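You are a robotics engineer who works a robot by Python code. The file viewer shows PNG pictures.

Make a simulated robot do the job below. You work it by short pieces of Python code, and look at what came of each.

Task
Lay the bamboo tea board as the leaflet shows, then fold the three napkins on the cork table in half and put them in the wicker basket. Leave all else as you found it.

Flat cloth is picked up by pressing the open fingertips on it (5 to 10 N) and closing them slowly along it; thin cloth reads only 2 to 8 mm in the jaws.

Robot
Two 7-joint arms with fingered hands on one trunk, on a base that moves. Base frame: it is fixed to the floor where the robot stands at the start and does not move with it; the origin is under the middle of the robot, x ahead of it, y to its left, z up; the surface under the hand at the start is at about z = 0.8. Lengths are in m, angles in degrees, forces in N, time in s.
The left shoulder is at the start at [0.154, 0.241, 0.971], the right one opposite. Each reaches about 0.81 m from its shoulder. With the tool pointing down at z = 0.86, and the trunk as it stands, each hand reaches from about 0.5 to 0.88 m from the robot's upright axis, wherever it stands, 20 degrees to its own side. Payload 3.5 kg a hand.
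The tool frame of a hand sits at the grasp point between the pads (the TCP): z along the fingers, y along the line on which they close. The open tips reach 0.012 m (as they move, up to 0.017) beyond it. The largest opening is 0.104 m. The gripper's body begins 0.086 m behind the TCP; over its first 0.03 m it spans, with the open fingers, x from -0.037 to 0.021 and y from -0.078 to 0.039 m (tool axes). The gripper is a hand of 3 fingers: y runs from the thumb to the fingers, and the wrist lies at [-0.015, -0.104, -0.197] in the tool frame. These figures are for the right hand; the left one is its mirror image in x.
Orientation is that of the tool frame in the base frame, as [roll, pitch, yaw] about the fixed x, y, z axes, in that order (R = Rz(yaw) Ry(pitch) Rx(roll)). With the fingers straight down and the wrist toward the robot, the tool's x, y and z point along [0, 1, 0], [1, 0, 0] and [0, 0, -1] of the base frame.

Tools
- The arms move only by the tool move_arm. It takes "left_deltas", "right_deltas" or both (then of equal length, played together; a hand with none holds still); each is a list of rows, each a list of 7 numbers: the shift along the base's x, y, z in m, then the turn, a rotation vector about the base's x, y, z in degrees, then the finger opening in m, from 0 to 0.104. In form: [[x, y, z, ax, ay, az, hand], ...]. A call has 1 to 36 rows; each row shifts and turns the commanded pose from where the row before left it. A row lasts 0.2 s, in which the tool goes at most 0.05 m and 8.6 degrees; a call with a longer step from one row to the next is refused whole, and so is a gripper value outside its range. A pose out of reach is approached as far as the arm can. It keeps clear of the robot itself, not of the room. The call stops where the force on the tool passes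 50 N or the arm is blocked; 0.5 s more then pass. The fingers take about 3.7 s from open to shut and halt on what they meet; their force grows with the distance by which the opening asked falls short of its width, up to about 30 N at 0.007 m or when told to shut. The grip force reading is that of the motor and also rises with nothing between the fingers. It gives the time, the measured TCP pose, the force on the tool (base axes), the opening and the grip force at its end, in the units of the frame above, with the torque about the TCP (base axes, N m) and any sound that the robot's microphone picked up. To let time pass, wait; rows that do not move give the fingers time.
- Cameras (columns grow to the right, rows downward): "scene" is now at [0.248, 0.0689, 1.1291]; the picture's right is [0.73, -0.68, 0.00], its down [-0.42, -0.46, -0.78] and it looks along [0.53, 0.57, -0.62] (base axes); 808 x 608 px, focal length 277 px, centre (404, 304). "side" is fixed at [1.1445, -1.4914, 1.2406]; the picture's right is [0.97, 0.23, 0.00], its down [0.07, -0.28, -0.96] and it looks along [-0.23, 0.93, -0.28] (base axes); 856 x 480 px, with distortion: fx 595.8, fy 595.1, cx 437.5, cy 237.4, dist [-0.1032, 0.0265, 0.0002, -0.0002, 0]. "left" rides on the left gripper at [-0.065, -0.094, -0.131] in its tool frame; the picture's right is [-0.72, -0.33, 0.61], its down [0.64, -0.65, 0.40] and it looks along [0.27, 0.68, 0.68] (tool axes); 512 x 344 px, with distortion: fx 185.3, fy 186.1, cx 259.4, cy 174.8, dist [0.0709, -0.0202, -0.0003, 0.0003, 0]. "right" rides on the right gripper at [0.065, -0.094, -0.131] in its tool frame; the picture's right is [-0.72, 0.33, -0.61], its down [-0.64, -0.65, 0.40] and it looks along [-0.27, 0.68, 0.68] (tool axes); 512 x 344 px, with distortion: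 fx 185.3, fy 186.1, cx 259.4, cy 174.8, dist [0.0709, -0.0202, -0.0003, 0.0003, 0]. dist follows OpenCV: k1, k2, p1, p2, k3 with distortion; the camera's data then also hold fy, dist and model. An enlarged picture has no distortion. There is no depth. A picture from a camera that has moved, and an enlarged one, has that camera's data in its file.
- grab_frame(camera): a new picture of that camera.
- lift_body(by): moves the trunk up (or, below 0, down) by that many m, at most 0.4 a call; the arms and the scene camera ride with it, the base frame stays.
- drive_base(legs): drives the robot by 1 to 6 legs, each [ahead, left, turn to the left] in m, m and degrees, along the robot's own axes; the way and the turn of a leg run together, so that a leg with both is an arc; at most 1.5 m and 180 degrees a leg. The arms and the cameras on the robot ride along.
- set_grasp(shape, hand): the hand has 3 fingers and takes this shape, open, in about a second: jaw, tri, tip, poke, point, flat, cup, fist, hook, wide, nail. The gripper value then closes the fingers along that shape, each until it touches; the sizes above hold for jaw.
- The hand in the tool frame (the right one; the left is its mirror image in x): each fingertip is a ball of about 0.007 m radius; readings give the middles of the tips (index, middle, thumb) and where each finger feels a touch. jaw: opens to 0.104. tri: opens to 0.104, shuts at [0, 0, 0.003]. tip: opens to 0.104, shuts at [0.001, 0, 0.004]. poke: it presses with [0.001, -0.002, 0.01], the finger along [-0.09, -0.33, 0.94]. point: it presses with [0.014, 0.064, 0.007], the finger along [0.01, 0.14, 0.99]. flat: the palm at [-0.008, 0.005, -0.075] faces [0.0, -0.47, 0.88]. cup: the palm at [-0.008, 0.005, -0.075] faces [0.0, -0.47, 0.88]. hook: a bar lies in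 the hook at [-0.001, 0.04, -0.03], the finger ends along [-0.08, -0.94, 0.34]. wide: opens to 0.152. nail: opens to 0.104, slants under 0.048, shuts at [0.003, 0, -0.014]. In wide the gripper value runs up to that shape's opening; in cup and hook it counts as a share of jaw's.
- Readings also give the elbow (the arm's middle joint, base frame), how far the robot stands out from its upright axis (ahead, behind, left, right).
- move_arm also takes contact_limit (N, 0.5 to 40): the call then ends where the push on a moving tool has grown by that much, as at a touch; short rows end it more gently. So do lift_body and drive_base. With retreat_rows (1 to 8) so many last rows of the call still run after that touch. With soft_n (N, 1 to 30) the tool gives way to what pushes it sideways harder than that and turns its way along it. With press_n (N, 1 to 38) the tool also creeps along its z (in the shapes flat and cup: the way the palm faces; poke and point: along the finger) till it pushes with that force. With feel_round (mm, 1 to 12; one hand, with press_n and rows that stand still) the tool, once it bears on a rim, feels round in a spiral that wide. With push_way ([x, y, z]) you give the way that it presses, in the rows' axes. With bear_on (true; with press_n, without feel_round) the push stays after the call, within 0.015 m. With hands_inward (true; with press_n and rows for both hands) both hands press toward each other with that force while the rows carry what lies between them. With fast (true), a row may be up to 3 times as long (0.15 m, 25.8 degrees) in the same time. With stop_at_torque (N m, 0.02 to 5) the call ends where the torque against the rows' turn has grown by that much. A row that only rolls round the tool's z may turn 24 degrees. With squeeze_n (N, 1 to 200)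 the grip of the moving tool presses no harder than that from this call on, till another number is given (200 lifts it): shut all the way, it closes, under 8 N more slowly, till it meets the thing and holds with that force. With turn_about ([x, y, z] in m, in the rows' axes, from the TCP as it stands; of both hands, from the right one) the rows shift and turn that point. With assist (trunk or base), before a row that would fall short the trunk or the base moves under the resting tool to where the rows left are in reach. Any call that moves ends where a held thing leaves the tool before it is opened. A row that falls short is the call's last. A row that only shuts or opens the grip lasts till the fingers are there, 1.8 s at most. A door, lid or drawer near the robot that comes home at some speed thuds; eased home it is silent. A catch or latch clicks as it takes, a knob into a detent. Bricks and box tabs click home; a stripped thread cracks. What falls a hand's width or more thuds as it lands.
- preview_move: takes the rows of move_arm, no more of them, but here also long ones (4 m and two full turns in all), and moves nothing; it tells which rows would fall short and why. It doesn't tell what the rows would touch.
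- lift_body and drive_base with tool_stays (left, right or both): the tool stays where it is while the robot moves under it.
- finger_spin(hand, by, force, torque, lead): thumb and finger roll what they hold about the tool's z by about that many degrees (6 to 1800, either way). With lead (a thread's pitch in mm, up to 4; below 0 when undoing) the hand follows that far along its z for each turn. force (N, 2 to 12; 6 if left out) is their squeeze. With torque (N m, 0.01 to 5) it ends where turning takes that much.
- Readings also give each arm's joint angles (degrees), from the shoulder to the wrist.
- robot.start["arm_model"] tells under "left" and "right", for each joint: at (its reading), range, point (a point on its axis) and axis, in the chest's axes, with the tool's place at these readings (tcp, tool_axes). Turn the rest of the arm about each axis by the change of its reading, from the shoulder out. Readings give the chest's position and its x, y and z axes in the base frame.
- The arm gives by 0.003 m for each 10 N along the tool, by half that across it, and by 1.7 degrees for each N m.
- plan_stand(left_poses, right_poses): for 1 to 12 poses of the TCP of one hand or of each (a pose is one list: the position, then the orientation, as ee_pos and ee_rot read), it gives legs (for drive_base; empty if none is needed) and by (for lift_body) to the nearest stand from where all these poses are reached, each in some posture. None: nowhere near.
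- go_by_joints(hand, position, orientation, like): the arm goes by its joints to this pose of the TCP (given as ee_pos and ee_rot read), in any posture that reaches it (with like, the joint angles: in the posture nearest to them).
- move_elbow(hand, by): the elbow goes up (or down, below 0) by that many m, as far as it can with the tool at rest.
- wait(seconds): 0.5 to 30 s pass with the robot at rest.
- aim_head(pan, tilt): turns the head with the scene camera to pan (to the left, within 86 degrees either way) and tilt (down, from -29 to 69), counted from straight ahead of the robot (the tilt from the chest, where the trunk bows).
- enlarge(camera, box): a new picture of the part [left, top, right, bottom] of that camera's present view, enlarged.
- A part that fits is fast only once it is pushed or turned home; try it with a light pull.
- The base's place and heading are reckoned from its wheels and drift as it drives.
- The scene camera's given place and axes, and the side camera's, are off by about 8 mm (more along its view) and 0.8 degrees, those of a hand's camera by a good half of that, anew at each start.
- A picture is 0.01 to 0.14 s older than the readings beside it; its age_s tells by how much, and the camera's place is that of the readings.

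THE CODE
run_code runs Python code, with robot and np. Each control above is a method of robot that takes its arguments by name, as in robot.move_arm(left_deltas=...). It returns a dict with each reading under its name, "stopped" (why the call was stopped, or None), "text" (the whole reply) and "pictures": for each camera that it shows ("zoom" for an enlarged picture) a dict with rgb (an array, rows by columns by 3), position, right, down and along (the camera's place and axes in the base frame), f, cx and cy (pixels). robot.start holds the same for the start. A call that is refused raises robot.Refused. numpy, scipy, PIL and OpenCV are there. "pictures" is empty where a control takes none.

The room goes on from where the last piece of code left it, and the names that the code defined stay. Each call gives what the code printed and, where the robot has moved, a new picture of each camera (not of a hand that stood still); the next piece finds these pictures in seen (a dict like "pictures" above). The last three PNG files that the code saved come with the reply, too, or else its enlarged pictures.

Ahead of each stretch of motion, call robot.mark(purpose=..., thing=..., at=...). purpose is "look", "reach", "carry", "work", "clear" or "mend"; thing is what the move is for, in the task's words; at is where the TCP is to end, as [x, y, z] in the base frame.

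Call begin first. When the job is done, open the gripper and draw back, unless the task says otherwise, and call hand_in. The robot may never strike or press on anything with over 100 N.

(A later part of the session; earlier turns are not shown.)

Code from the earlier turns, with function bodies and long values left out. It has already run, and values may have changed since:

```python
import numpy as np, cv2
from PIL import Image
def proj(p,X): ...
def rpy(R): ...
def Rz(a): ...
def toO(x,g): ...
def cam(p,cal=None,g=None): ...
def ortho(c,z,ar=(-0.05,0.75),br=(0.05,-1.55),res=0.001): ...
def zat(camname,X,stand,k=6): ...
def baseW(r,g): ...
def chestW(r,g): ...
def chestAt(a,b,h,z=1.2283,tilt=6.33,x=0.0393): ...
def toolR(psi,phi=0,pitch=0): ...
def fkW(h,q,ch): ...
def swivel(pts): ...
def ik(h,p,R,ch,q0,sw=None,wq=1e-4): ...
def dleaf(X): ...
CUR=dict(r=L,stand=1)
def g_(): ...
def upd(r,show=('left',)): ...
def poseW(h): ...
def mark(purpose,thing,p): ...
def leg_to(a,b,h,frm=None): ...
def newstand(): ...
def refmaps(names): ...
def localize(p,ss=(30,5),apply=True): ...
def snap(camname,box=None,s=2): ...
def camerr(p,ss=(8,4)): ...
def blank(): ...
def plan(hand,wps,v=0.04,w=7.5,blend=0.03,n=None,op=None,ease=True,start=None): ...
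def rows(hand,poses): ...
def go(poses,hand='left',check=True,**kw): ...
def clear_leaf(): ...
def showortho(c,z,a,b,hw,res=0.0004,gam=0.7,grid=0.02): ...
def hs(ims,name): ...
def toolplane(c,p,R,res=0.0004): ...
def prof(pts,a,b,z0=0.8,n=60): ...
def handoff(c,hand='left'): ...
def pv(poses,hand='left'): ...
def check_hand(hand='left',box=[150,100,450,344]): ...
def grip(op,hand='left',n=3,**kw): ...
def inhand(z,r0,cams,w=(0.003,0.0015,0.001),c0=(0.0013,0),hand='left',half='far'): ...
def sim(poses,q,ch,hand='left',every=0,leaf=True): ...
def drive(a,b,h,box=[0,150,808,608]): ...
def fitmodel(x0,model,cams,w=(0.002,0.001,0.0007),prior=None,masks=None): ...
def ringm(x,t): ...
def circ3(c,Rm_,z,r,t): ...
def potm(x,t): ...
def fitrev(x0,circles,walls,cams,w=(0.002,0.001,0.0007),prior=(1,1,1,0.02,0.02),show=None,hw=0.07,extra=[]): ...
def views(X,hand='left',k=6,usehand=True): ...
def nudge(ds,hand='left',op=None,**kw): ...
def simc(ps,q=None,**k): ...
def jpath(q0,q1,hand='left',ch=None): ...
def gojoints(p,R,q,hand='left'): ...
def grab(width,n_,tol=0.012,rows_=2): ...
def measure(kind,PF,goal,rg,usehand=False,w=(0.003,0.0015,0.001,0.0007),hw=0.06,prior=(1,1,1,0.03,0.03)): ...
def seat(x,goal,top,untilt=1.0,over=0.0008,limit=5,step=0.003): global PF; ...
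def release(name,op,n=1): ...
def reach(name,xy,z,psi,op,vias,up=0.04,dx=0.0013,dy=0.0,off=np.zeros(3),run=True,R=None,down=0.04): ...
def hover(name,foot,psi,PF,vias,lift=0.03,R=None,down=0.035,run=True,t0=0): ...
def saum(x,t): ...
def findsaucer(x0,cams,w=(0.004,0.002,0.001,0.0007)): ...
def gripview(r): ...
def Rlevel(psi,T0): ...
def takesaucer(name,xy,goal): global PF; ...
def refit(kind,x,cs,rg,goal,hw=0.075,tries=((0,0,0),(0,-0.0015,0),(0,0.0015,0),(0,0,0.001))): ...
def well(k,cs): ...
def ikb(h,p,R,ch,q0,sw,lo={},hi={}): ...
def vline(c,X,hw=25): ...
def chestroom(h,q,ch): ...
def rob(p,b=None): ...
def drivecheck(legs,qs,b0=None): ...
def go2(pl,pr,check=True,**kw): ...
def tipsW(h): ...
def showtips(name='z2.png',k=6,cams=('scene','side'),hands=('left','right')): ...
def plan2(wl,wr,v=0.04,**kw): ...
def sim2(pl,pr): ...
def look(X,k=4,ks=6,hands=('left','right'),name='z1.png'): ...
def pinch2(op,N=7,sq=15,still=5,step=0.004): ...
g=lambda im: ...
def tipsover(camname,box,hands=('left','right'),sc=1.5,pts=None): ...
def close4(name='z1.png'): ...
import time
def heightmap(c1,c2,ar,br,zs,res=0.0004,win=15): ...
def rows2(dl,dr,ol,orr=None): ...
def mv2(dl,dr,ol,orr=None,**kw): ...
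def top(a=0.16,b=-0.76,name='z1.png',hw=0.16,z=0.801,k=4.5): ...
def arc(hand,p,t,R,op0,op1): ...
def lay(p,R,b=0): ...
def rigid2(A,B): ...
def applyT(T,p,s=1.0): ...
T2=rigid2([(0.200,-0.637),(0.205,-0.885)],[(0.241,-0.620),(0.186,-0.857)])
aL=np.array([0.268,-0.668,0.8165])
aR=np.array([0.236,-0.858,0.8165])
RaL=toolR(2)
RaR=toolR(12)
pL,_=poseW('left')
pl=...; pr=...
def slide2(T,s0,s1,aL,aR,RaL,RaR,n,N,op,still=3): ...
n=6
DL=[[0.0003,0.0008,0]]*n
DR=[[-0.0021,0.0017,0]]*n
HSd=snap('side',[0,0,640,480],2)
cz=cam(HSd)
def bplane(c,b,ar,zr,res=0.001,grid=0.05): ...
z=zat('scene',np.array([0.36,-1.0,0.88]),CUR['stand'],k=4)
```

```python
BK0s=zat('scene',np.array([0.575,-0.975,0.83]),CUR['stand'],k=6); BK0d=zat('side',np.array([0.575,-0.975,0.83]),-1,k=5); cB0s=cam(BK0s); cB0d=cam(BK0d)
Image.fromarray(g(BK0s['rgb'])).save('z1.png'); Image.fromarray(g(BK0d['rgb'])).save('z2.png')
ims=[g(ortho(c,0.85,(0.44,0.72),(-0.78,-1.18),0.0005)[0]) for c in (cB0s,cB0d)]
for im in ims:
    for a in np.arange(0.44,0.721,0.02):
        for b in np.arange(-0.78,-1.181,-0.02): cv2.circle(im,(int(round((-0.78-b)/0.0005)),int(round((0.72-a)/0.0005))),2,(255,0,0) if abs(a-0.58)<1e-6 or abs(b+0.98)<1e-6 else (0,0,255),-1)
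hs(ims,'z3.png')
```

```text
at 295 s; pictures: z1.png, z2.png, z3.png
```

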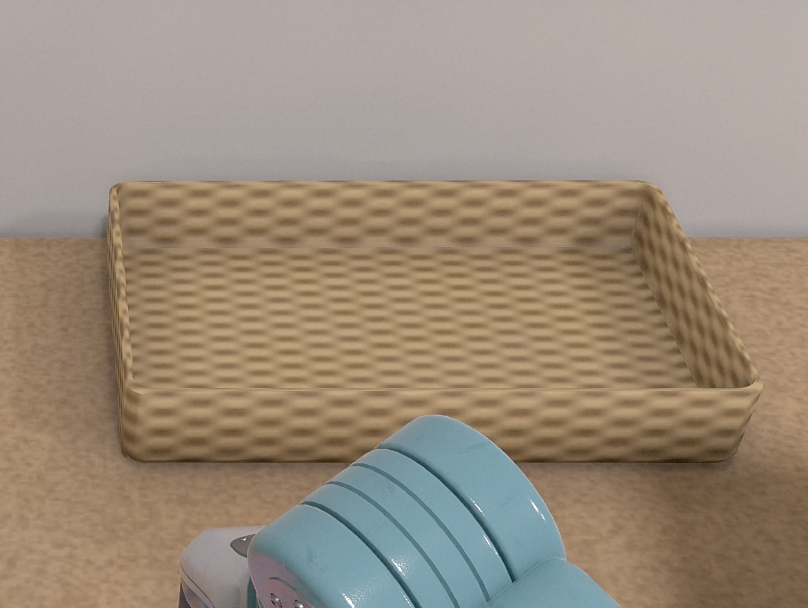

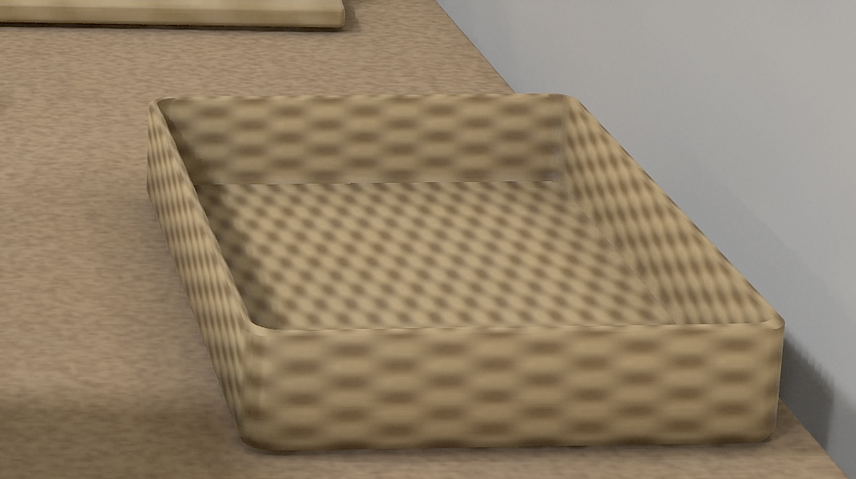

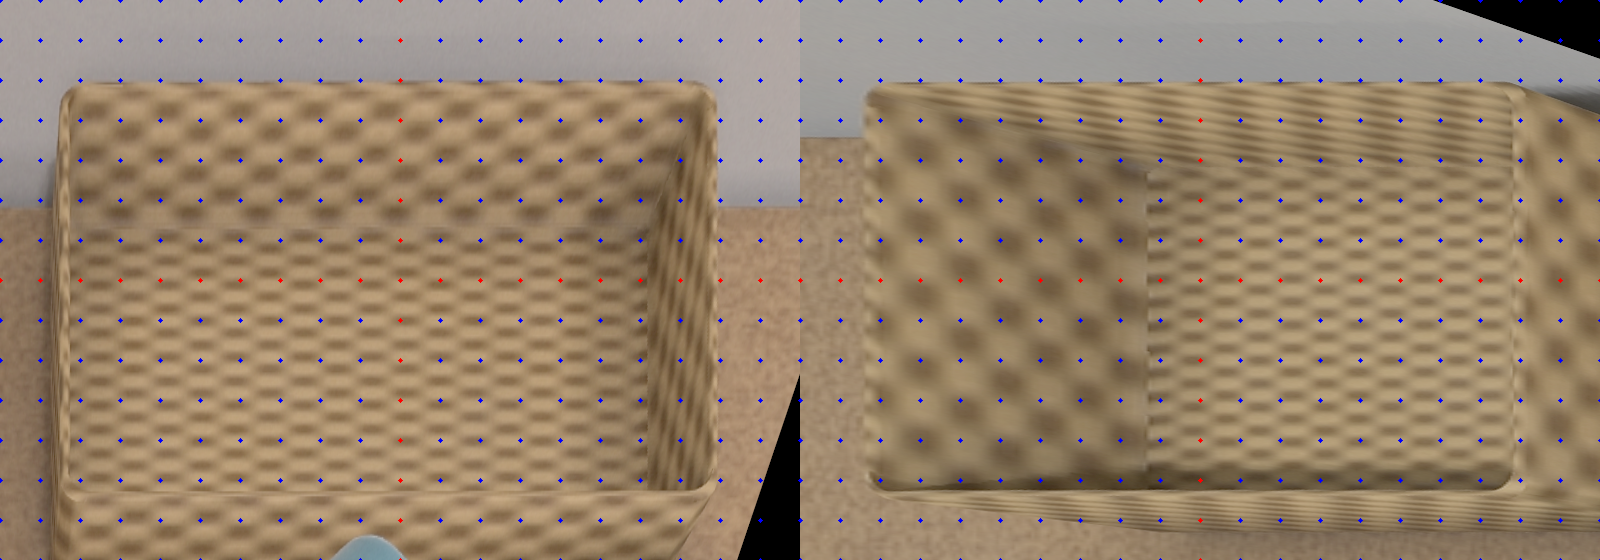

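```python
from scipy.optimize import minimize
WOFF={'left':np.array([0.015,-0.104,-0.197]),'right':np.array([-0.015,-0.104,-0.197])}
for h in ('left','right'):
    q=CUR['r'][h+'_joint angles']; p,R,pts=fkW(h,q,chestAt(0,0,0)); print(h,np.round((pts-p)@R,3)[4:], 'links',np.round(np.linalg.norm(np.diff(pts,axis=0),axis=1),3))
    qq=np.array(q,float)
    for q4 in (2,10,20,30,40):
        qq[3]=q4; pts=fkW(h,qq,chestAt(0,0,0))[2]; print('  q4',q4,round(np.linalg.norm(pts[5]-pts[1]),4),end='')
    print()
def balls2(h,q,ch):
    p,R,pts=fkW(h,q,ch); t=np.linspace(0,1,9)[:,None]; sx=-1 if h=='left' else 1
    X=np.vstack([pts[1]+(pts[3]-pts[1])*t,pts[3]+(pts[5]-pts[3])*t,[pts[3],pts[5],pts[6]],[p+R@[sx*0.065,-0.094,-0.131]],[p+R@[0,-0.04,-0.11],p+R@[0,0.01,-0.085]]])
    return X,np.r_[np.full(9,0.05),np.linspace(0.047,0.037,9),0.062,0.046,0.04,0.022,0.035,0.03],p,R
def evalN(x,verbose=False,aT=0.605,bL=-0.852,bR=-1.02,zT=0.84):
    a,b,h,zc=x[:4]; ch=chestAt(a,b,h,z=zc); out=[]; cams=[]
    for i,(hd,bb) in enumerate((('left',bL),('right',bR))):
        psi,pt,sw=x[4+3*i:7+3*i]; R=toolR(psi,0,pt); q0=[70,0,-45,40,15,-30,30]
        for P in ((aT,bb,zT),(aT-0.09,bb,0.94)):
            w=np.array(P)+R@WOFF[hd]; s=ch[0]+ch[1]@[0.02,0.2405*(1 if hd=='left' else -1),0]; d=np.linalg.norm(w-s)
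            q,e,pts=ik(hd,np.array(P),R,ch,q0,sw); X,rr,p,Rr=balls2(hd,q,ch); lf=(dleaf(X)-rr).min(); cr=chestroom(hd,q,ch)
            out.append((0.574-d,lf,cr,e))
            if verbose: print(hd,P,np.round(q),'reach left',round(0.574-d,3),'leaf',round(lf,3),'chest',round(cr,3),'err',round(e,4))
        cams.append(X[-3])
    return np.array(out),np.linalg.norm(cams[0]-cams[1])
def cost(x):
    if x[0]>-0.205 or not 1.0<x[3]<1.3 or x[5]>55 or x[8]>55: return 1+abs(x[0]+0.21)
    o,cd=evalN(x); m=min(o[:,0].min()+0.015,o[:,1].min()-0.01,o[:,2].min()+0.025,cd-0.05); return -m+5*o[:,3].max()
x0=np.array([-0.206,-0.74,-10,1.08,-30,45,-30,-20,45,-100]); sc_=np.array([0.01,0.03,5,0.05,10,8,25,10,8,25])
t0=time.time(); res=minimize(lambda u:cost(x0+u*sc_),np.zeros(10),method='Nelder-Mead',options=dict(maxfev=350,initial_simplex=np.vstack([np.zeros(10),-np.eye(10)])))
xN=x0+res.x*sc_; print(np.round(xN,3),res.fun,time.time()-t0); print(evalN(xN,True)[1])
```

```text
left [[ 0.102 -0.272 -0.184]
 [ 0.015 -0.104 -0.197]
 [ 0.015 -0.071 -0.153]] links [0.067 0.091 0.213 0.094 0.189 0.055]
  q4 2 0.581  q4 10 0.5829  q4 20 0.5813  q4 30 0.5752  q4 40 0.5648
right [[-0.112 -0.261 -0.153]
 [-0.015 -0.104 -0.197]
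 [-0.015 -0.071 -0.153]] links [0.067 0.091 0.213 0.094 0.189 0.055]
  q4 2 0.5809  q4 10 0.5828  q4 20 0.5811  q4 30 0.5751  q4 40 0.5647
[ -0.205  -0.749  -8.54    1.    -24.794  46.574 -73.531 -11.52   45.846
 -90.192] -0.0057246977306503015 30.703934907913208
left (0.605, -0.852, 0.84) [ 79. -12. -21.  16.   5.  -5.  11.] reach left -0.009 leaf 0.285 chest 0.002 err 0.0
left (0.515, -0.852, 0.94) [ 62.  -6. -24.  76.  -1. -47.  17.] reach left 0.081 leaf 0.208 chest 0.003 err 0.0
right (0.605, -1.02, 0.84) [ 78.  -8.  -3.  17. -60. -14.  61.] reach left -0.009 leaf 0.016 chest 0.011 err 0.0001
right (0.515, -1.02, 0.94) [ 59.  -7.  -6.  79. -15. -50.  12.] reach left 0.089 leaf 0.018 chest 0.002 err 0.0
0.08554788418431666
at 295 s; pictures: none, as the robot has not moved
```

```python
def bow(z): 
    t=np.interp(z,[0.9786,1.2293],[22.03,6.3]); return t,0.359*np.sin(np.radians(t))
def chB_(a,b,h,z): t,x=bow(z); return chestAt(a,b,h,z=z,tilt=t,x=x)
# chest front from the pictures: handle and panel
z=zat('side',np.array([-0.2,-0.70,1.02]),-1,k=2.2); cz=cam(z); ch=chestW(CUR['r'],g_()); im=g(z['rgb']).copy()
for xx,col in ((0.10,(255,0,0)),(0.12,(0,255,0)),(0.14,(0,0,255)),(0.16,(255,255,0))):
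    for yy in (-0.11,0.11):
        for u,v in proj(cz,ch[0]+np.array([[xx,yy,t] for t in np.arange(-0.36,0.01,0.02)])@ch[1].T): cv2.circle(im,(int(u),int(v)),2,col,-1)
z2=robot.enlarge(camera='scene',box=[220,480,590,608])['pictures']['zoom']; z2['cam']='scene'; z2['stand']=CUR['stand']; c2=cam(z2); im2=g(z2['rgb']).copy()
hs([im,im2],'z1.png')
def P_(p,R): return [float(v) for v in np.r_[toO(p,g_()),rpy(Rz(-g_()[2])@R)]]
for aT in (0.605,0.625):
    r=robot.plan_stand(left_poses=[P_((aT,-0.852,0.84),toolR(-25,0,45))],right_poses=[P_((aT,-1.02,0.84),toolR(-12,0,45))]); print(r['text'])
r=robot.plan_stand(left_poses=[P_((0.4,-0.66,0.6),toolR(0,0,0))]); print(r['text'])
```

```text
legs: [[0.225, -0.075, 0.0]]
by: -0.1
legs: [[0.225, -0.15, 0.0]]
by: -0.1
legs: [[0.0, 0.0, -15.0]]
by: -0.3
at 295 s; pictures: scene, side, z1.png
```

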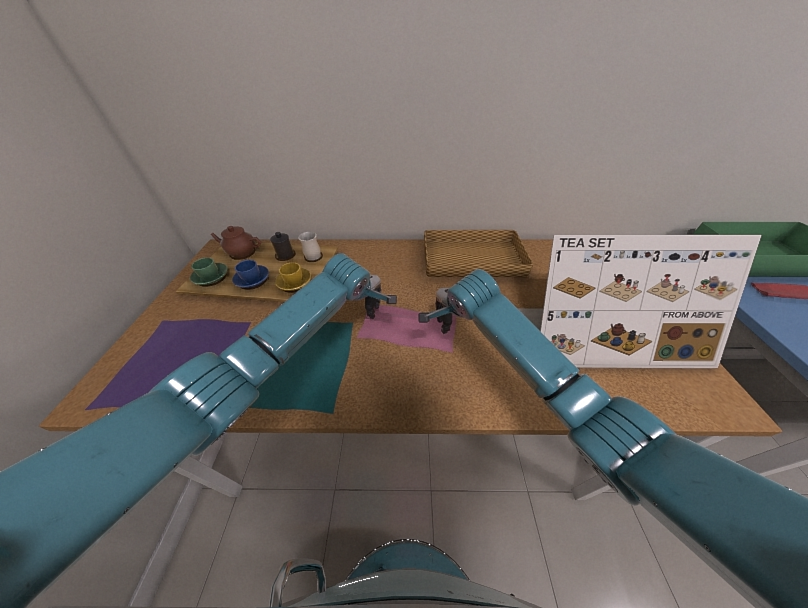

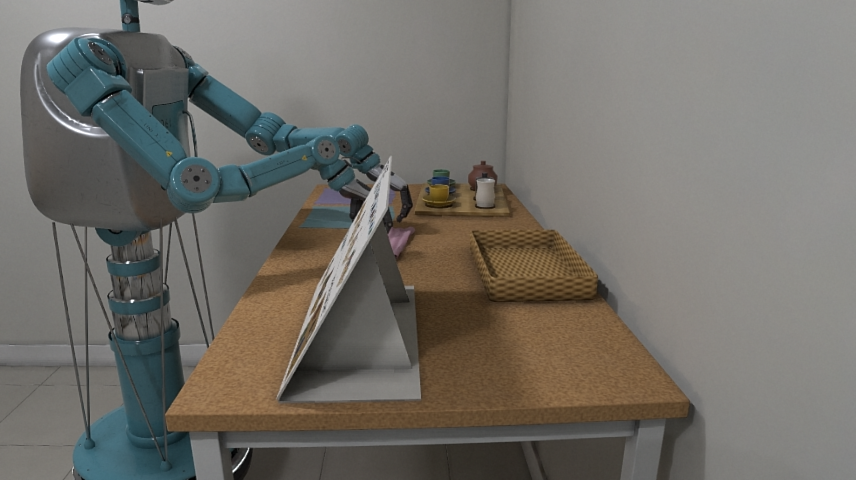

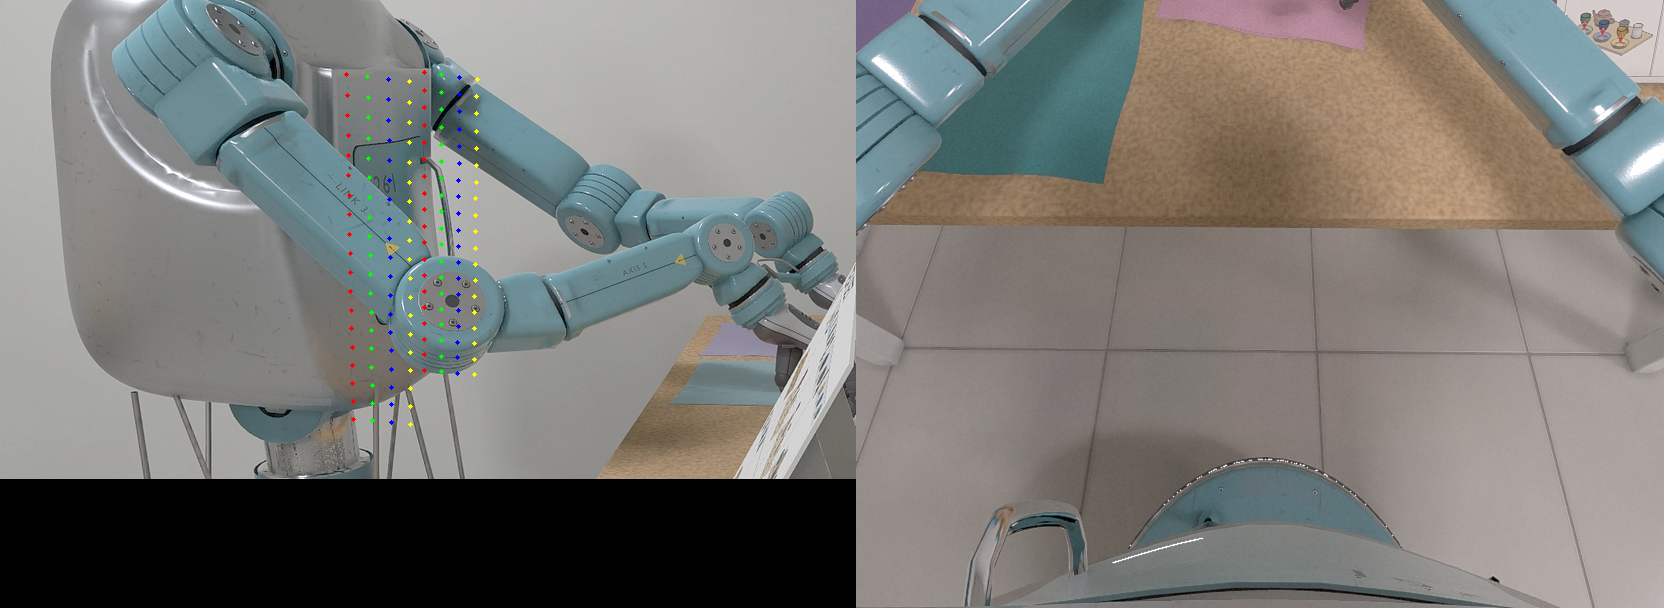

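```python
def chestedge(ch):
    # foremost point of chest and handle at the height of the table top and its frame
    P=np.array([[x,y,z] for x,y in ((0.125,0),(0.115,0.12),(0.115,-0.12),(0.155,0.09),(0.09,0.18),(0.09,-0.18)) for z in np.arange(-0.38,0.0,0.01) if not (x>0.15 and not -0.29<z<-0.09)])
    X=ch[0]+P@ch[1].T; m=(X[:,2]<0.82)&(X[:,2]>0.70)
    return -X[m,0].max() if m.any() else 0.1
def evalN(x,verbose=False,aT=0.61,bL=-0.852,bR=-1.03,zT=0.84):
    a,b,h,zc=x[:4]; ch=chB_(a,b,h,zc); out=[]; cams=[]
    for i,(hd,bb) in enumerate((('left',bL),('right',bR))):
        psi,pt,sw=x[4+3*i:7+3*i]; R=toolR(psi,0,pt); q0=[70,0,-25,40,5,-20,20]
        for P in ((aT,bb,zT),(aT-0.09,bb,0.94)):
            w=np.array(P)+R@WOFF[hd]; s=ch[0]+ch[1]@[0.02,0.2405*(1 if hd=='left' else -1),0]; d=np.linalg.norm(w-s)
            q,e,pts=ik(hd,np.array(P),R,ch,q0,sw); X,rr,p,Rr=balls2(hd,q,ch); lf=(dleaf(X)-rr).min(); cr=chestroom(hd,q,ch)
            out.append((0.574-d,lf,cr,e))
            if verbose: print(hd,P,np.round(q),'reach left',round(0.574-d,3),'leaf',round(lf,3),'chest',round(cr,3),'err',round(e,4),'elb',np.round(pts[3],2))
        cams.append(X[-3])
    return np.array(out),np.linalg.norm(cams[0]-cams[1]),chestedge(ch)
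def cost(x):
    if x[0]>-0.205 or not 0.98<x[3]<1.3 or x[5]>55 or x[8]>55: return 1+abs(x[0]+0.21)
    o,cd,ce=evalN(x); m=min(o[:,0].min()+0.015,o[:,1].min()-0.01,o[:,2].min()+0.025,cd-0.05,ce-0.005); return -m+5*o[:,3].max()
for z0 in (1.08,):
    x0=np.array([-0.208,-0.74,-8,z0,-25,45,-60,-14,45,-90])
    res=minimize(lambda u:cost(x0+u*sc_),np.zeros(10),method='Nelder-Mead',options=dict(maxfev=600,initial_simplex=np.vstack([np.zeros(10),-np.eye(10)])))
    xN=x0+res.x*sc_; print(np.round(xN,3),res.fun); print(evalN(xN,True)[1:])
```

```text
[ -0.212  -0.734  -8.841   1.092 -24.647  42.693 -64.758 -16.756  42.482
 -84.546] -0.017692321313869136
left (0.61, -0.852, 0.84) [ 72.  -7. -33.  35. -19. -13.  44.] reach left 0.003 leaf 0.284 chest 0.005 err 0.0 elb [ 0.19 -0.61  0.95]
left (0.52, -0.852, 0.94) [ 61.   0. -35.  84.  -6. -48.  31.] reach left 0.103 leaf 0.207 chest 0.013 err 0.0 elb [ 0.16 -0.56  0.89]
right (0.61, -1.03, 0.84) [ 70.  -9.  -0.  36. -58. -19.  54.] reach left 0.004 leaf 0.028 chest 0.006 err 0.0 elb [ 0.13 -0.98  0.94]
right (0.52, -1.03, 0.94) [ 53. -10.  -3.  88. -23. -49.  13.] reach left 0.115 leaf 0.033 chest -0.007 err 0.0 elb [ 0.07 -0.97  0.87]
(np.float64(0.08603512597340193), np.float64(0.022755622472399928))
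at 295 s; pictures: none, as the robot has not moved
```

```python
def simfull(poses,q,ch,hand,tag=''):
    q=np.array(q,float); mx=0; lf=9; cr=9; ez=9; eb=-9; q4=[180,0]; q6=0
    for p,R,o in poses:
        q,e,pts=ik(hand,p,R,ch,q); mx=max(mx,e); X,rr,_,_=balls2(hand,q,ch); lf=min(lf,(dleaf(X)-rr).min()); cr=min(cr,chestroom(hand,q,ch)); eb=max(eb,(X[:,1]+rr).max())
        ez=min(ez,pts[3][2]); q4=[min(q4[0],q[3]),max(q4[1],q[3])]; q6=max(q6,abs(q[5]))
    print(tag,hand,'q',np.round(q),'sw',round(swivel(pts)),'err',round(mx,4),'leaf',round(lf,3),'chest',round(cr,3),'max b',round(eb,3),'elb z',round(ez,3),'q4',np.round(q4),'q6',round(q6)); return q
def pairroom(qL,qR,ch):
    A,ra,pa,Ra=balls2('left',qL,ch); B,rb,pb,Rb=balls2('right',qR,ch)
    A=np.vstack([A,pa+np.array([[0,0,-0.01],[0,0.03,-0.05],[0,-0.035,-0.05]])@Ra.T]); B=np.vstack([B,pb+np.array([[0,0,-0.01],[0,0.03,-0.05],[0,-0.035,-0.05]])@Rb.T]); ra=np.r_[ra,[0.02]*3]; rb=np.r_[rb,[0.02]*3]
    return (np.linalg.norm(A[:,None]-B[None],axis=2)-ra[:,None]-rb[None]).min()
b0=baseW(CUR['r'],g_()); ZC_=1.15; ch1=chB_(*b0,ZC_); ST=(-0.235,-0.73,-6); ch2=chB_(*ST,ZC_); print('chest-edge',chestedge(ch2))
qs={}; st_={}
for h in ('left','right'):
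    p,R=poseW(h); q=ik(h,p,R,ch1,CUR['r'][h+'_joint angles'])[0]; qs[h]=q; pp,RR,_=fkW(h,q,ch2); st_[h]=(pp,RR,0.02); print(h,np.round(q),np.round(pp,3))
G0=np.array([0.4735,-0.842,0.838]); G1=G0+[-0.075,0.17,0]
for hand,other,Rg0,Rg1,W,Rw in (('right','left',toolR(0,0,15),toolR(-6,0,15),(0.26,-0.50,0.89),toolR(-11)),('left','right',toolR(-5,0,15),toolR(-11,0,15),(0.14,-0.96,0.89),toolR(-5))):
    ps=plan(hand,[(G0+[-0.03,0,0.055],Rg0),(G0+[0,0,0.035],Rg0),(G0,Rg0)],start=st_[hand]); q=simfull(ps,qs[hand],ch2,hand,'grasp')
    po=plan(other,[(W,Rw)],start=st_[other]); qo=simfull(po,qs[other],ch2,other,'wait')
    pr_=lambda q:pairroom(*((q,qo) if hand=='left' else (qo,q)),ch2); print('   room',round(pr_(q),3))
    q=simfull(plan(hand,[(G1,Rg1)],start=(G0,Rg0,0)),q,ch2,hand,'pull'); print('   room',round(pr_(q),3))
for h,s in (('left',1),('right',-1)):
    c_=np.array([0.485,-0.81,0]); Q=Rz(np.radians(-6)); R=toolR(-6-3*s,0,25)
    ps=plan(h,[(c_+Q@[-0.07,0.095*s,0.98],R),(c_+Q@[-0.055,0.095*s,0.93],R),(c_+Q@[0.06,0.095*s,0.832],R)],start=(st_[h][0],st_[h][1],0)); simfull(ps,qs[h],ch2,h,'place')
```

```text
chest-edge 0.10271028970087051
left [ 60.  10. -42.  79.  19. -80.  34.] [ 0.418 -0.711  0.844]
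right [ 50.  10. -36.  95.  11. -89.  33.] [ 0.349 -0.884  0.846]
grasp right q [ 61.  -1. -40.  62.   2. -57.  35.] sw -120 err 0.0 leaf 0.085 chest 0.01 max b -0.755 elb z 0.929 q4 [62. 94.] q6 88
wait left q [ 29.  51. -15. 132.  41. -89.  36.] sw -36 err 0.0 leaf 0.286 chest 0.035 max b -0.218 elb z 0.943 q4 [ 81. 132.] q6 92
   room 0.236
pull right q [ 57. -22. -49.  57. -20. -71.  57.] sw -113 err 0.0 leaf 0.094 chest -0.03 max b -0.572 elb z 0.959 q4 [57. 64.] q6 71
   room 0.047
grasp left q [ 70. -13. -51.  42.  -4. -57.  55.] sw -52 err 0.0 leaf 0.153 chest -0.008 max b -0.432 elb z 0.966 q4 [42. 79.] q6 79
wait right q [  38.   40.  -36.  144.   28. -110.   56.] sw -139 err 0.012 leaf 0.08 chest 0.029 max b -0.796 elb z 0.892 q4 [ 97. 144.] q6 112
   room 0.131
pull left q [ 49.  24. -46.  99.   9. -70.  45.] sw -45 err 0.0 leaf 0.173 chest -0.006 max b -0.356 elb z 0.935 q4 [46. 99.] q6 70
   room 0.216
place left q [ 68.   1. -45.  42.  -2. -35.  45.] sw -51 err 0.0 leaf 0.279 chest 0.017 max b -0.401 elb z 0.955 q4 [ 42. 101.] q6 81
place right q [ 65.   0. -37.  43.  -4. -35.  39.] sw -121 err 0.0 leaf 0.053 chest 0.016 max b -0.794 elb z 0.928 q4 [ 43. 102.] q6 89
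at 295 s; pictures: none, as the robot has not moved
```

```python
def trial(ST,ZC_,hand,ps0,W,Rw,dG=(-0.08,0.17)):
    print('---',ST,ZC_,hand); other='left' if hand=='right' else 'right'
    ch1=chB_(*b0,ZC_); ch2=chB_(*ST,ZC_); qs={}; st_={}
    for h in ('left','right'):
        p,R=poseW(h); q=ik(h,p,R,ch1,CUR['r'][h+'_joint angles'])[0]; qs[h]=q; pp,RR,_=fkW(h,q,ch2); st_[h]=(pp,RR,0.02)
    print(np.round(st_['left'][0],3),np.round(st_['right'][0],3))
    G1=G0+[*dG,0]; Rg0=toolR(ps0,0,12); Rg1=toolR(ps0-6,0,12)
    ps=plan(hand,[(G0+[-0.03,0,0.055],Rg0),(G0+[0,0,0.035],Rg0),(G0,Rg0)],start=st_[hand]); q=simfull(ps,qs[hand],ch2,hand,'grasp')
    po=plan(other,[(W,Rw)],start=st_[other]); qo=simfull(po,qs[other],ch2,other,'wait')
    pr_=lambda q:pairroom(*((q,qo) if hand=='left' else (qo,q)),ch2); r1=pr_(q)
    q=simfull(plan(hand,[(G1,Rg1)],start=(G0,Rg0,0)),q,ch2,hand,'pull'); print('   room',round(r1,3),round(pr_(q),3))
    for h,s in (('left',1),('right',-1)):
        c_=np.array([0.48,-0.81,0]); Q=Rz(np.radians(-6)); R=toolR(-6-3*s,0,28)
        ps=plan(h,[(c_+Q@[-0.07,0.095*s,0.98],R),(c_+Q@[-0.055,0.095*s,0.93],R),(c_+Q@[0.055,0.095*s,0.832],R)],start=(st_[h][0],st_[h][1],0)); simfull(ps,qs[h],ch2,h,'place')
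trial((-0.225,-0.69,-5),1.17,'right',10,(0.28,-0.49,0.87),toolR(-15))
trial((-0.225,-0.765,-6),1.17,'left',-10,(0.20,-0.95,0.86),toolR(-5))
```

```text
--- (-0.225, -0.69, -5) 1.17 right
[ 0.427 -0.66   0.844] [ 0.362 -0.833  0.846]
grasp right q [ 58.   7. -36.  62.  18. -53.  16.] sw -122 err 0.0 leaf 0.086 chest 0.025 max b -0.747 elb z 0.947 q4 [62. 90.] q6 84
wait left q [ 32.  46. -27. 125.  35. -82.  33.] sw -36 err 0.0 leaf 0.336 chest 0.033 max b -0.196 elb z 0.958 q4 [ 77. 125.] q6 84
pull right q [ 50. -11. -45.  71. -10. -68.  41.] sw -112 err 0.0 leaf 0.09 chest -0.023 max b -0.593 elb z 0.955 q4 [63. 72.] q6 68
   room 0.259 0.073
place left q [ 67.  -7. -49.  32. -16. -30.  60.] sw -51 err 0.0 leaf 0.279 chest 0.001 max b -0.38 elb z 0.967 q4 [32. 97.] q6 77
place right q [ 57.   7. -34.  52.  -5. -32.  38.] sw -121 err 0.0 leaf 0.064 chest 0.026 max b -0.748 elb z 0.943 q4 [ 52. 107.] q6 85
--- (-0.225, -0.765, -6) 1.17 left
[ 0.428 -0.746  0.844] [ 0.359 -0.919  0.846]
grasp left q [ 65.  -6. -49.  50.   3. -56.  45.] sw -53 err 0.0 leaf 0.162 chest 0.001 max b -0.47 elb z 0.984 q4 [50. 75.] q6 75
wait right q [  28.   22.  -35.  132.    7. -103.   41.] sw -121 err 0.0 leaf 0.063 chest 0.027 max b -0.83 elb z 0.903 q4 [ 93. 132.] q6 103
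pull left q [ 45.  30. -43. 100.  18. -64.  37.] sw -42 err 0.0 leaf 0.18 chest 0.003 max b -0.36 elb z 0.955 q4 [ 54. 100.] q6 65
   room 0.096 0.19
place left q [ 59.   8. -43.  53.  -7. -34.  47.] sw -51 err 0.0 leaf 0.25 chest 0.026 max b -0.402 elb z 0.956 q4 [ 53. 107.] q6 77
place right q [ 60.  -2. -40.  45. -16. -34.  51.] sw -121 err 0.0 leaf 0.049 chest 0.007 max b -0.804 elb z 0.945 q4 [ 45. 103.] q6 85
at 295 s; pictures: none, as the robot has not moved
```

```python
mark('reach','wicker basket',G0)
r=robot.lift_body(by=-0.06,tool_stays='both'); upd(r,('left','right')); print(r['chest position'],r['chest axes'])
ch=chestW(r,g_()); bb=baseW(r,g_()); print('chest x',(Rz(-np.radians(bb[2]))@(ch[0]-[bb[0],bb[1],0])),'tilt',np.degrees(np.arcsin(-ch[1][2,0])))
assert r['stopped'] is None
lg=leg_to(-0.227,-0.76,-6); r=robot.drive_base(legs=[lg],tool_stays='right'); newstand(); CUR['r']=r; print(lg,r['stopped'])
H=snap('scene',[0,100,808,608],2); localize(H); blank(); upd(r,('left','right')); print(chestedge(chestW(r,g_())))
```

```text
t=296.7 stopped=None base=[-0.361 -0.751  0.285] chestz=1.1696
 left: p=[ 0.2864 -0.6605  0.8456] psi=-5.2 z=[ 0.002 -0.002 -1.   ] F=[-0.6 -0.1 -0.5] M=[-0.01, -0.11, 0.02] open=0.0221 grip=0.1
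   q=[58.7, 10.0, -43.6, 73.6, 19.1, -74.5, 33.3] elb=[-0.042 -0.479  0.987] sw=-51 tips=[[-0.0057, 0.0165, 0.0033], [0.0112, 0.0167, 0.0044], [-0.0006, -0.0183, 0.0033]]
 right: p=[ 0.2376 -0.8397  0.8473] psi=4.7 z=[ 0.002 -0.002 -1.   ] F=[-0.1  0.  -0.4] M=[0.04, -0.05, 0.0] open=0.0196 grip=0.1
   q=[48.5, 9.2, -37.1, 89.2, 10.9, -84.1, 32.7] elb=[-0.074 -1.024  0.949] sw=-120 tips=[[0.0055, 0.0172, 0.0035], [-0.011, 0.0171, 0.0039], [0.0019, -0.0173, 0.003]]
[0.1373, -0.3123, 1.1696] [[0.9584, 0.2375, -0.1582], [-0.2406, 0.9706, 0.0], [0.1536, 0.0381, 0.9874]]
chest x [ 0.0574 -0.0028  1.1696] tilt 9.10409687987424
[0.1339, -0.0026, -6.29] None
localize n 123 inl 117 med 0.15 span [0.625 1.45 ] base [-0.2281 -0.7641 -6.2094] change [ 0.001  -0.0001 -0.0947]
t=300.1 stopped=None base=[-0.228 -0.764 -6.209] chestz=1.1696
 left: p=[ 0.4268 -0.7417  0.8445] psi=-11.6 z=[ 0.001 -0.002 -1.   ] F=[ 0.   0.2 -0.4] M=[-0.05, -0.03, -0.01] open=0.0221 grip=0.2
   q=[58.7, 10.0, -43.6, 73.5, 19.1, -74.4, 33.3] elb=[ 0.12  -0.525  0.987] sw=-51 tips=[[-0.0057, 0.0165, 0.0033], [0.0112, 0.0167, 0.0044], [-0.0006, -0.0183, 0.0033]]
 right: p=[ 0.238  -0.8396  0.846 ] psi=4.5 z=[-0.005  0.001 -1.   ] F=[ 0.2 -0.  -0.2] M=[0.02, 0.02, 0.01] open=0.0196 grip=0.0
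   q=[36.2, 8.0, -45.8, 113.8, 3.5, -97.1, 38.4] elb=[-0.023 -1.049  0.907] sw=-116 tips=[[0.0055, 0.0172, 0.0035], [-0.011, 0.0171, 0.0039], [0.0019, -0.0173, 0.003]]
0.09684800160811825
at 300 s; pictures: scene, left, side, z0.png
```

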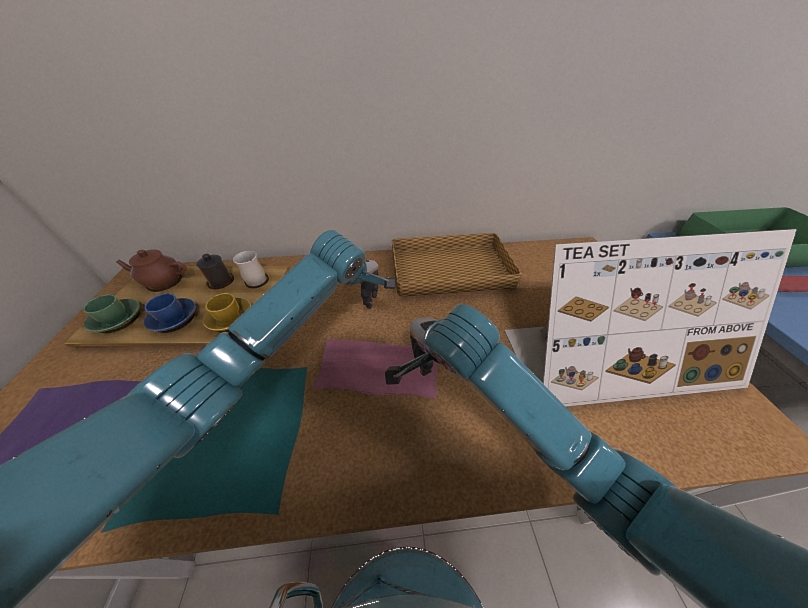

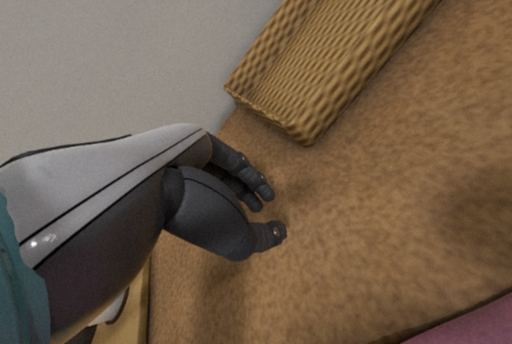

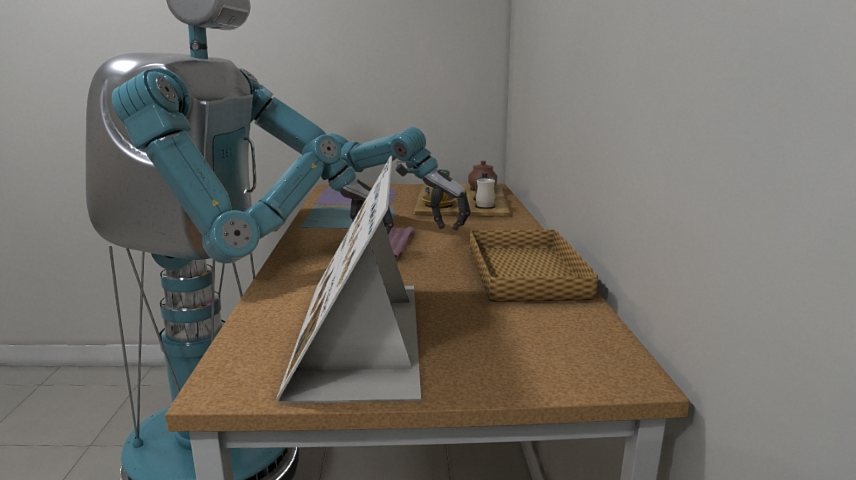

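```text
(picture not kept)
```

```python
def bow(z):
    t=np.interp(z,[0.9786,1.1696,1.2293],[22.03,9.1,6.3]); return t,0.361*np.sin(np.radians(t))
def chk2(pl,pr,tag=''):
    ch=chestW(CUR['r'],g_()); qL=np.array(CUR['r']['left_joint angles']); qR=np.array(CUR['r']['right_joint angles'])
    simfull(pl,qL,ch,'left',tag); simfull(pr,qR,ch,'right',tag); m=9
    for (p,R,_),(p2,R2,_) in zip(pl,pr):
        qL=ik('left',p,R,ch,qL)[0]; qR=ik('right',p2,R2,ch,qR)[0]; m=min(m,pairroom(qL,qR,ch))
    print('  rows',len(pl),'between the arms',round(m,3))
G0=np.array([0.4745,-0.845,0.838]); RG0=toolR(-5,0,12); pL,_=poseW('left'); pR,_=poseW('right')
pl=plan('left',[(pL+[0.01,-0.015,0.042],None),(G0+[-0.004,0.01,0.05],RG0),(G0+[0,0,0.028],RG0),(G0,RG0)],v=[0.025,0.03,0.02,0.014],blend=0.015,op=0.036)
pr=plan('right',[((0.215,-0.925,0.85),toolR(-5))],v=0.018,blend=0.015,op=0.03,n=len(pl)-3); pr+=[pr[-1]]*3
chk2(pl,pr); mark('reach','wicker basket',G0); go2(pl,pr)
i1,_=tipsover('left',[200,130,380,252]); z=zat('side',G0,-1,k=8); hs([i1,g(z['rgb'])],'z1.png')
```

```text
left q [ 67.  -9. -50.  43.   0. -56.  51.] sw -52 err 0.0 leaf 0.159 chest -0.005 max b -0.465 elb z 0.991 q4 [43. 73.] q6 77
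 right q [  30.   18.  -38.  125.    4. -101.   41.] sw -119 err 0.0 leaf 0.096 chest 0.017 max b -0.763 elb z 0.901 q4 [114. 125.] q6 101
  rows 10 between the arms 0.054
t=302.5 stopped=None base=[-0.228 -0.764 -6.209] chestz=1.1697
 left: p=[ 0.4749 -0.8454  0.838 ] psi=-5.0 z=[ 0.205 -0.02  -0.979] F=[-0.7 -0.1  0.4] M=[0.0, -0.01, 0.05] open=0.0375 grip=0.0
   q=[72.7, -6.1, -67.4, 42.3, 13.4, -55.1, 60.0] elb=[ 0.139 -0.619  1.044] sw=-33 tips=[[-0.0058, 0.0254, 0.0038], [0.0111, 0.0252, 0.004], [0.0, -0.0261, 0.0018]]
 right: p=[ 0.2153 -0.9252  0.8501] psi=-5.0 z=[ 0.     0.002 -1.   ] F=[ 0.1 -0.  -0.1] M=[0.01, 0.0, 0.0] open=0.0283 grip=0.0
   q=[31.9, 20.4, -40.6, 125.2, 6.2, -100.5, 44.7] elb=[-0.053 -1.112  0.908] sw=-122 tips=[[0.0069, 0.0214, 0.0041], [-0.0106, 0.0211, 0.003], [0.0002, -0.0229, 0.0033]]
  left joints allow a turn about the tool's z of: [40.0, -20.0] | right joints allow a turn about the tool's z of: [40.0, -200.0]
at 303 s; pictures: scene, right, left, side, z1.png
```

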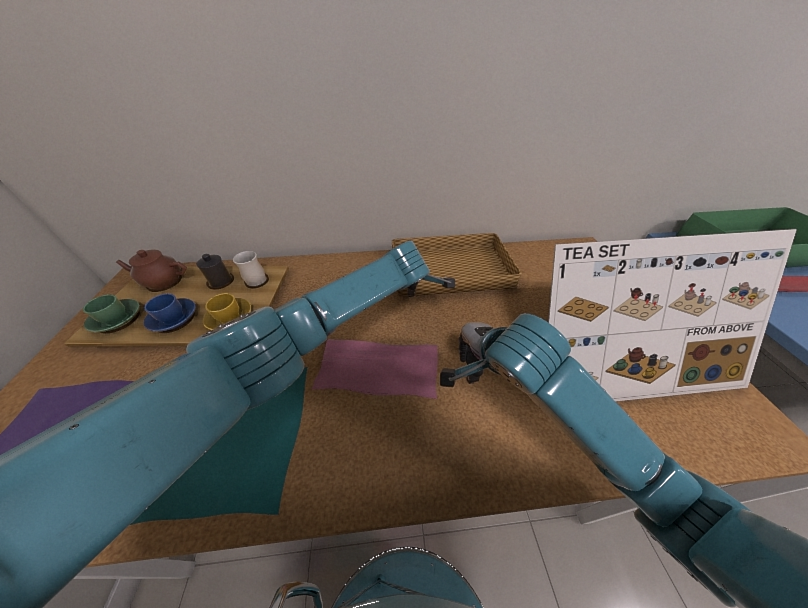

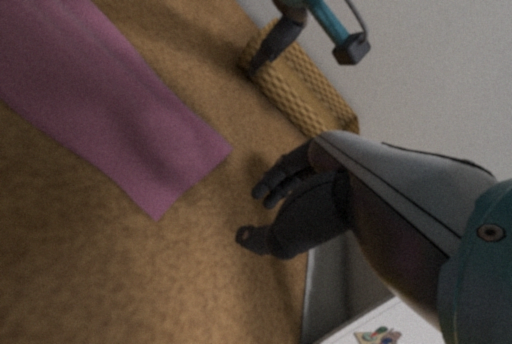

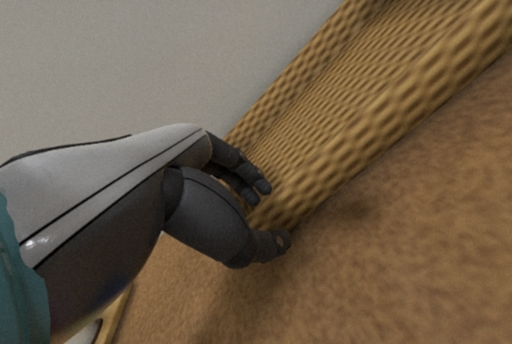

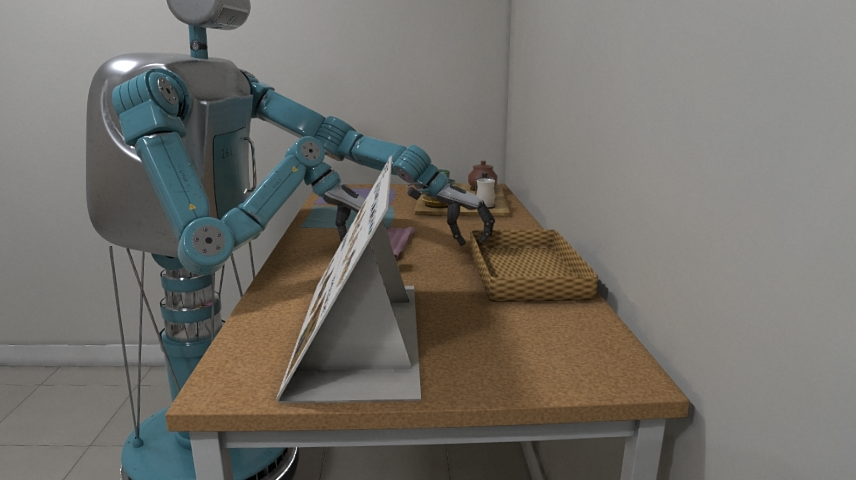

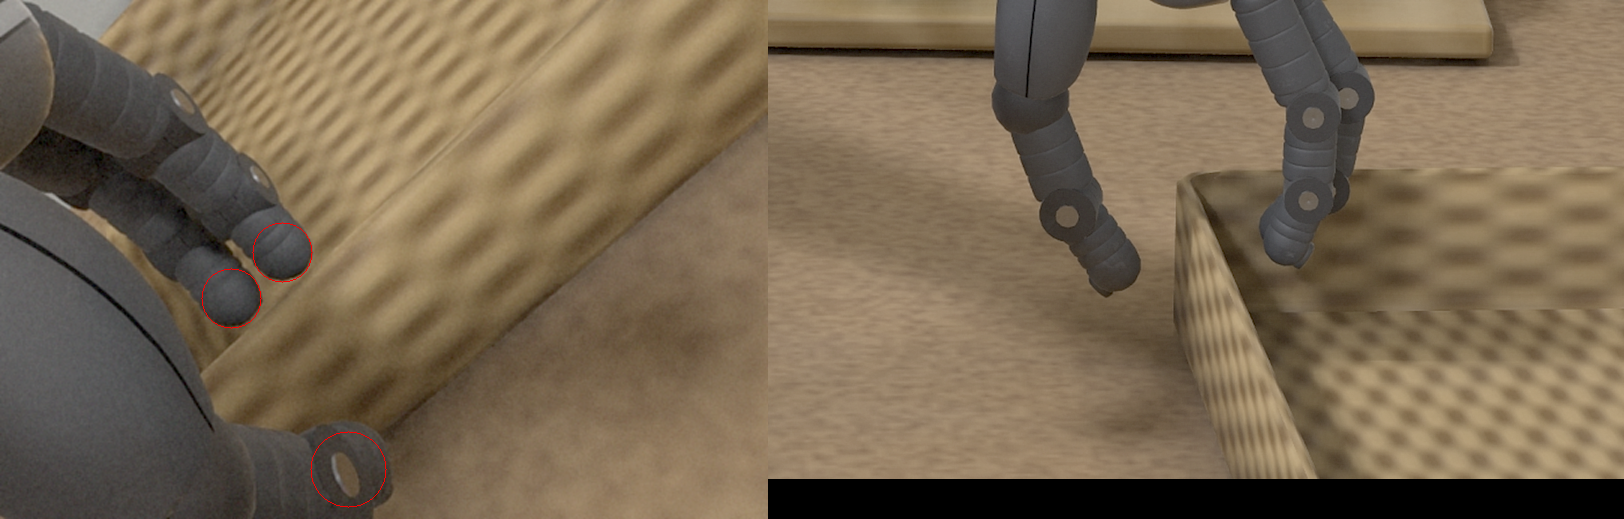

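```python
r=grip(0.0,n=2,squeeze_n=14)
dG=np.array([-0.078,0.172,0]); G1=G0+dG
mark('carry','wicker basket',G1)
nudge([dG*f for f in (0.02,0.03,0.035,0.035)],contact_limit=7)
def basket(guess,show='z1.png',cams=('scene','side'),k=(4.5,4)):
    X=np.r_[guess[:2],0.83]; cs=[cam(zat(n,X,CUR['stand'] if n=='scene' else -1,kk)) for n,kk in zip(cams,k)]; ims=[]
    for c in cs:
        im=g(ortho(c,0.85,(X[0]-0.15,X[0]+0.15),(X[1]+0.2,X[1]-0.2),0.0005)[0]).copy()
        P=np.array([[0.104,0.1645],[0.104,-0.1645],[-0.104,-0.1645],[-0.104,0.1645]])@Rz(np.radians(guess[2]))[:2,:2].T
        cv2.polylines(im,[np.round(np.stack([(0.2-P[:,1]),(0.15-P[:,0])],1)/0.0005).astype(np.int32)],True,(255,0,0),1); ims.append(im)
    hs(ims,show); return cs
BK0=np.array([0.575,-0.9745,0]); basket(BK0+dG*0.12);
```

```text
t=304.9 stopped=None base=[-0.228 -0.764 -6.209] chestz=1.1696
 left: p=[ 0.4748 -0.8456  0.8377] psi=-5.0 z=[ 0.205 -0.02  -0.979] F=[-0.7 -0.6  0.1] M=[-0.02, -0.08, 0.0] open=0.0011 grip=14.7
   q=[72.7, -6.1, -67.3, 42.3, 13.4, -55.1, 59.9] elb=[ 0.139 -0.619  1.044] sw=-33 tips=[[-0.0053, 0.0062, 0.003], [0.0116, 0.0043, 0.0037], [0.0004, -0.01, 0.0029]]
  left_touch: [[-0.0059, 0.001, 0.0018], [0.0107, -0.0008, 0.0028], [-0.0004, -0.0048, 0.0036]] | left joints allow a turn about the tool's z of: [40.0, -20.0]
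t=306.3 stopped=None base=[-0.228 -0.764 -6.209] chestz=1.1697
 left: p=[ 0.4657 -0.8246  0.8377] psi=-5.1 z=[ 0.205 -0.02  -0.979] F=[ 0.  -0.4  0.1] M=[-0.02, 0.01, -0.01] open=0.0006 grip=14.6
   q=[72.2, 1.0, -71.7, 53.6, 16.0, -58.8, 63.4] elb=[ 0.146 -0.583  1.038] sw=-27 tips=[[-0.0053, 0.0051, 0.003], [0.0116, 0.0043, 0.0037], [0.0004, -0.01, 0.0029]]
  left_touch: [[-0.0043, 0.0014, 0.0026], [0.0102, -0.0015, 0.0032], [0.0009, -0.0042, 0.0037]] | left joints allow a turn about the tool's z of: [50.0, -30.0]
at 306 s; pictures: scene, left, side, z1.png
```

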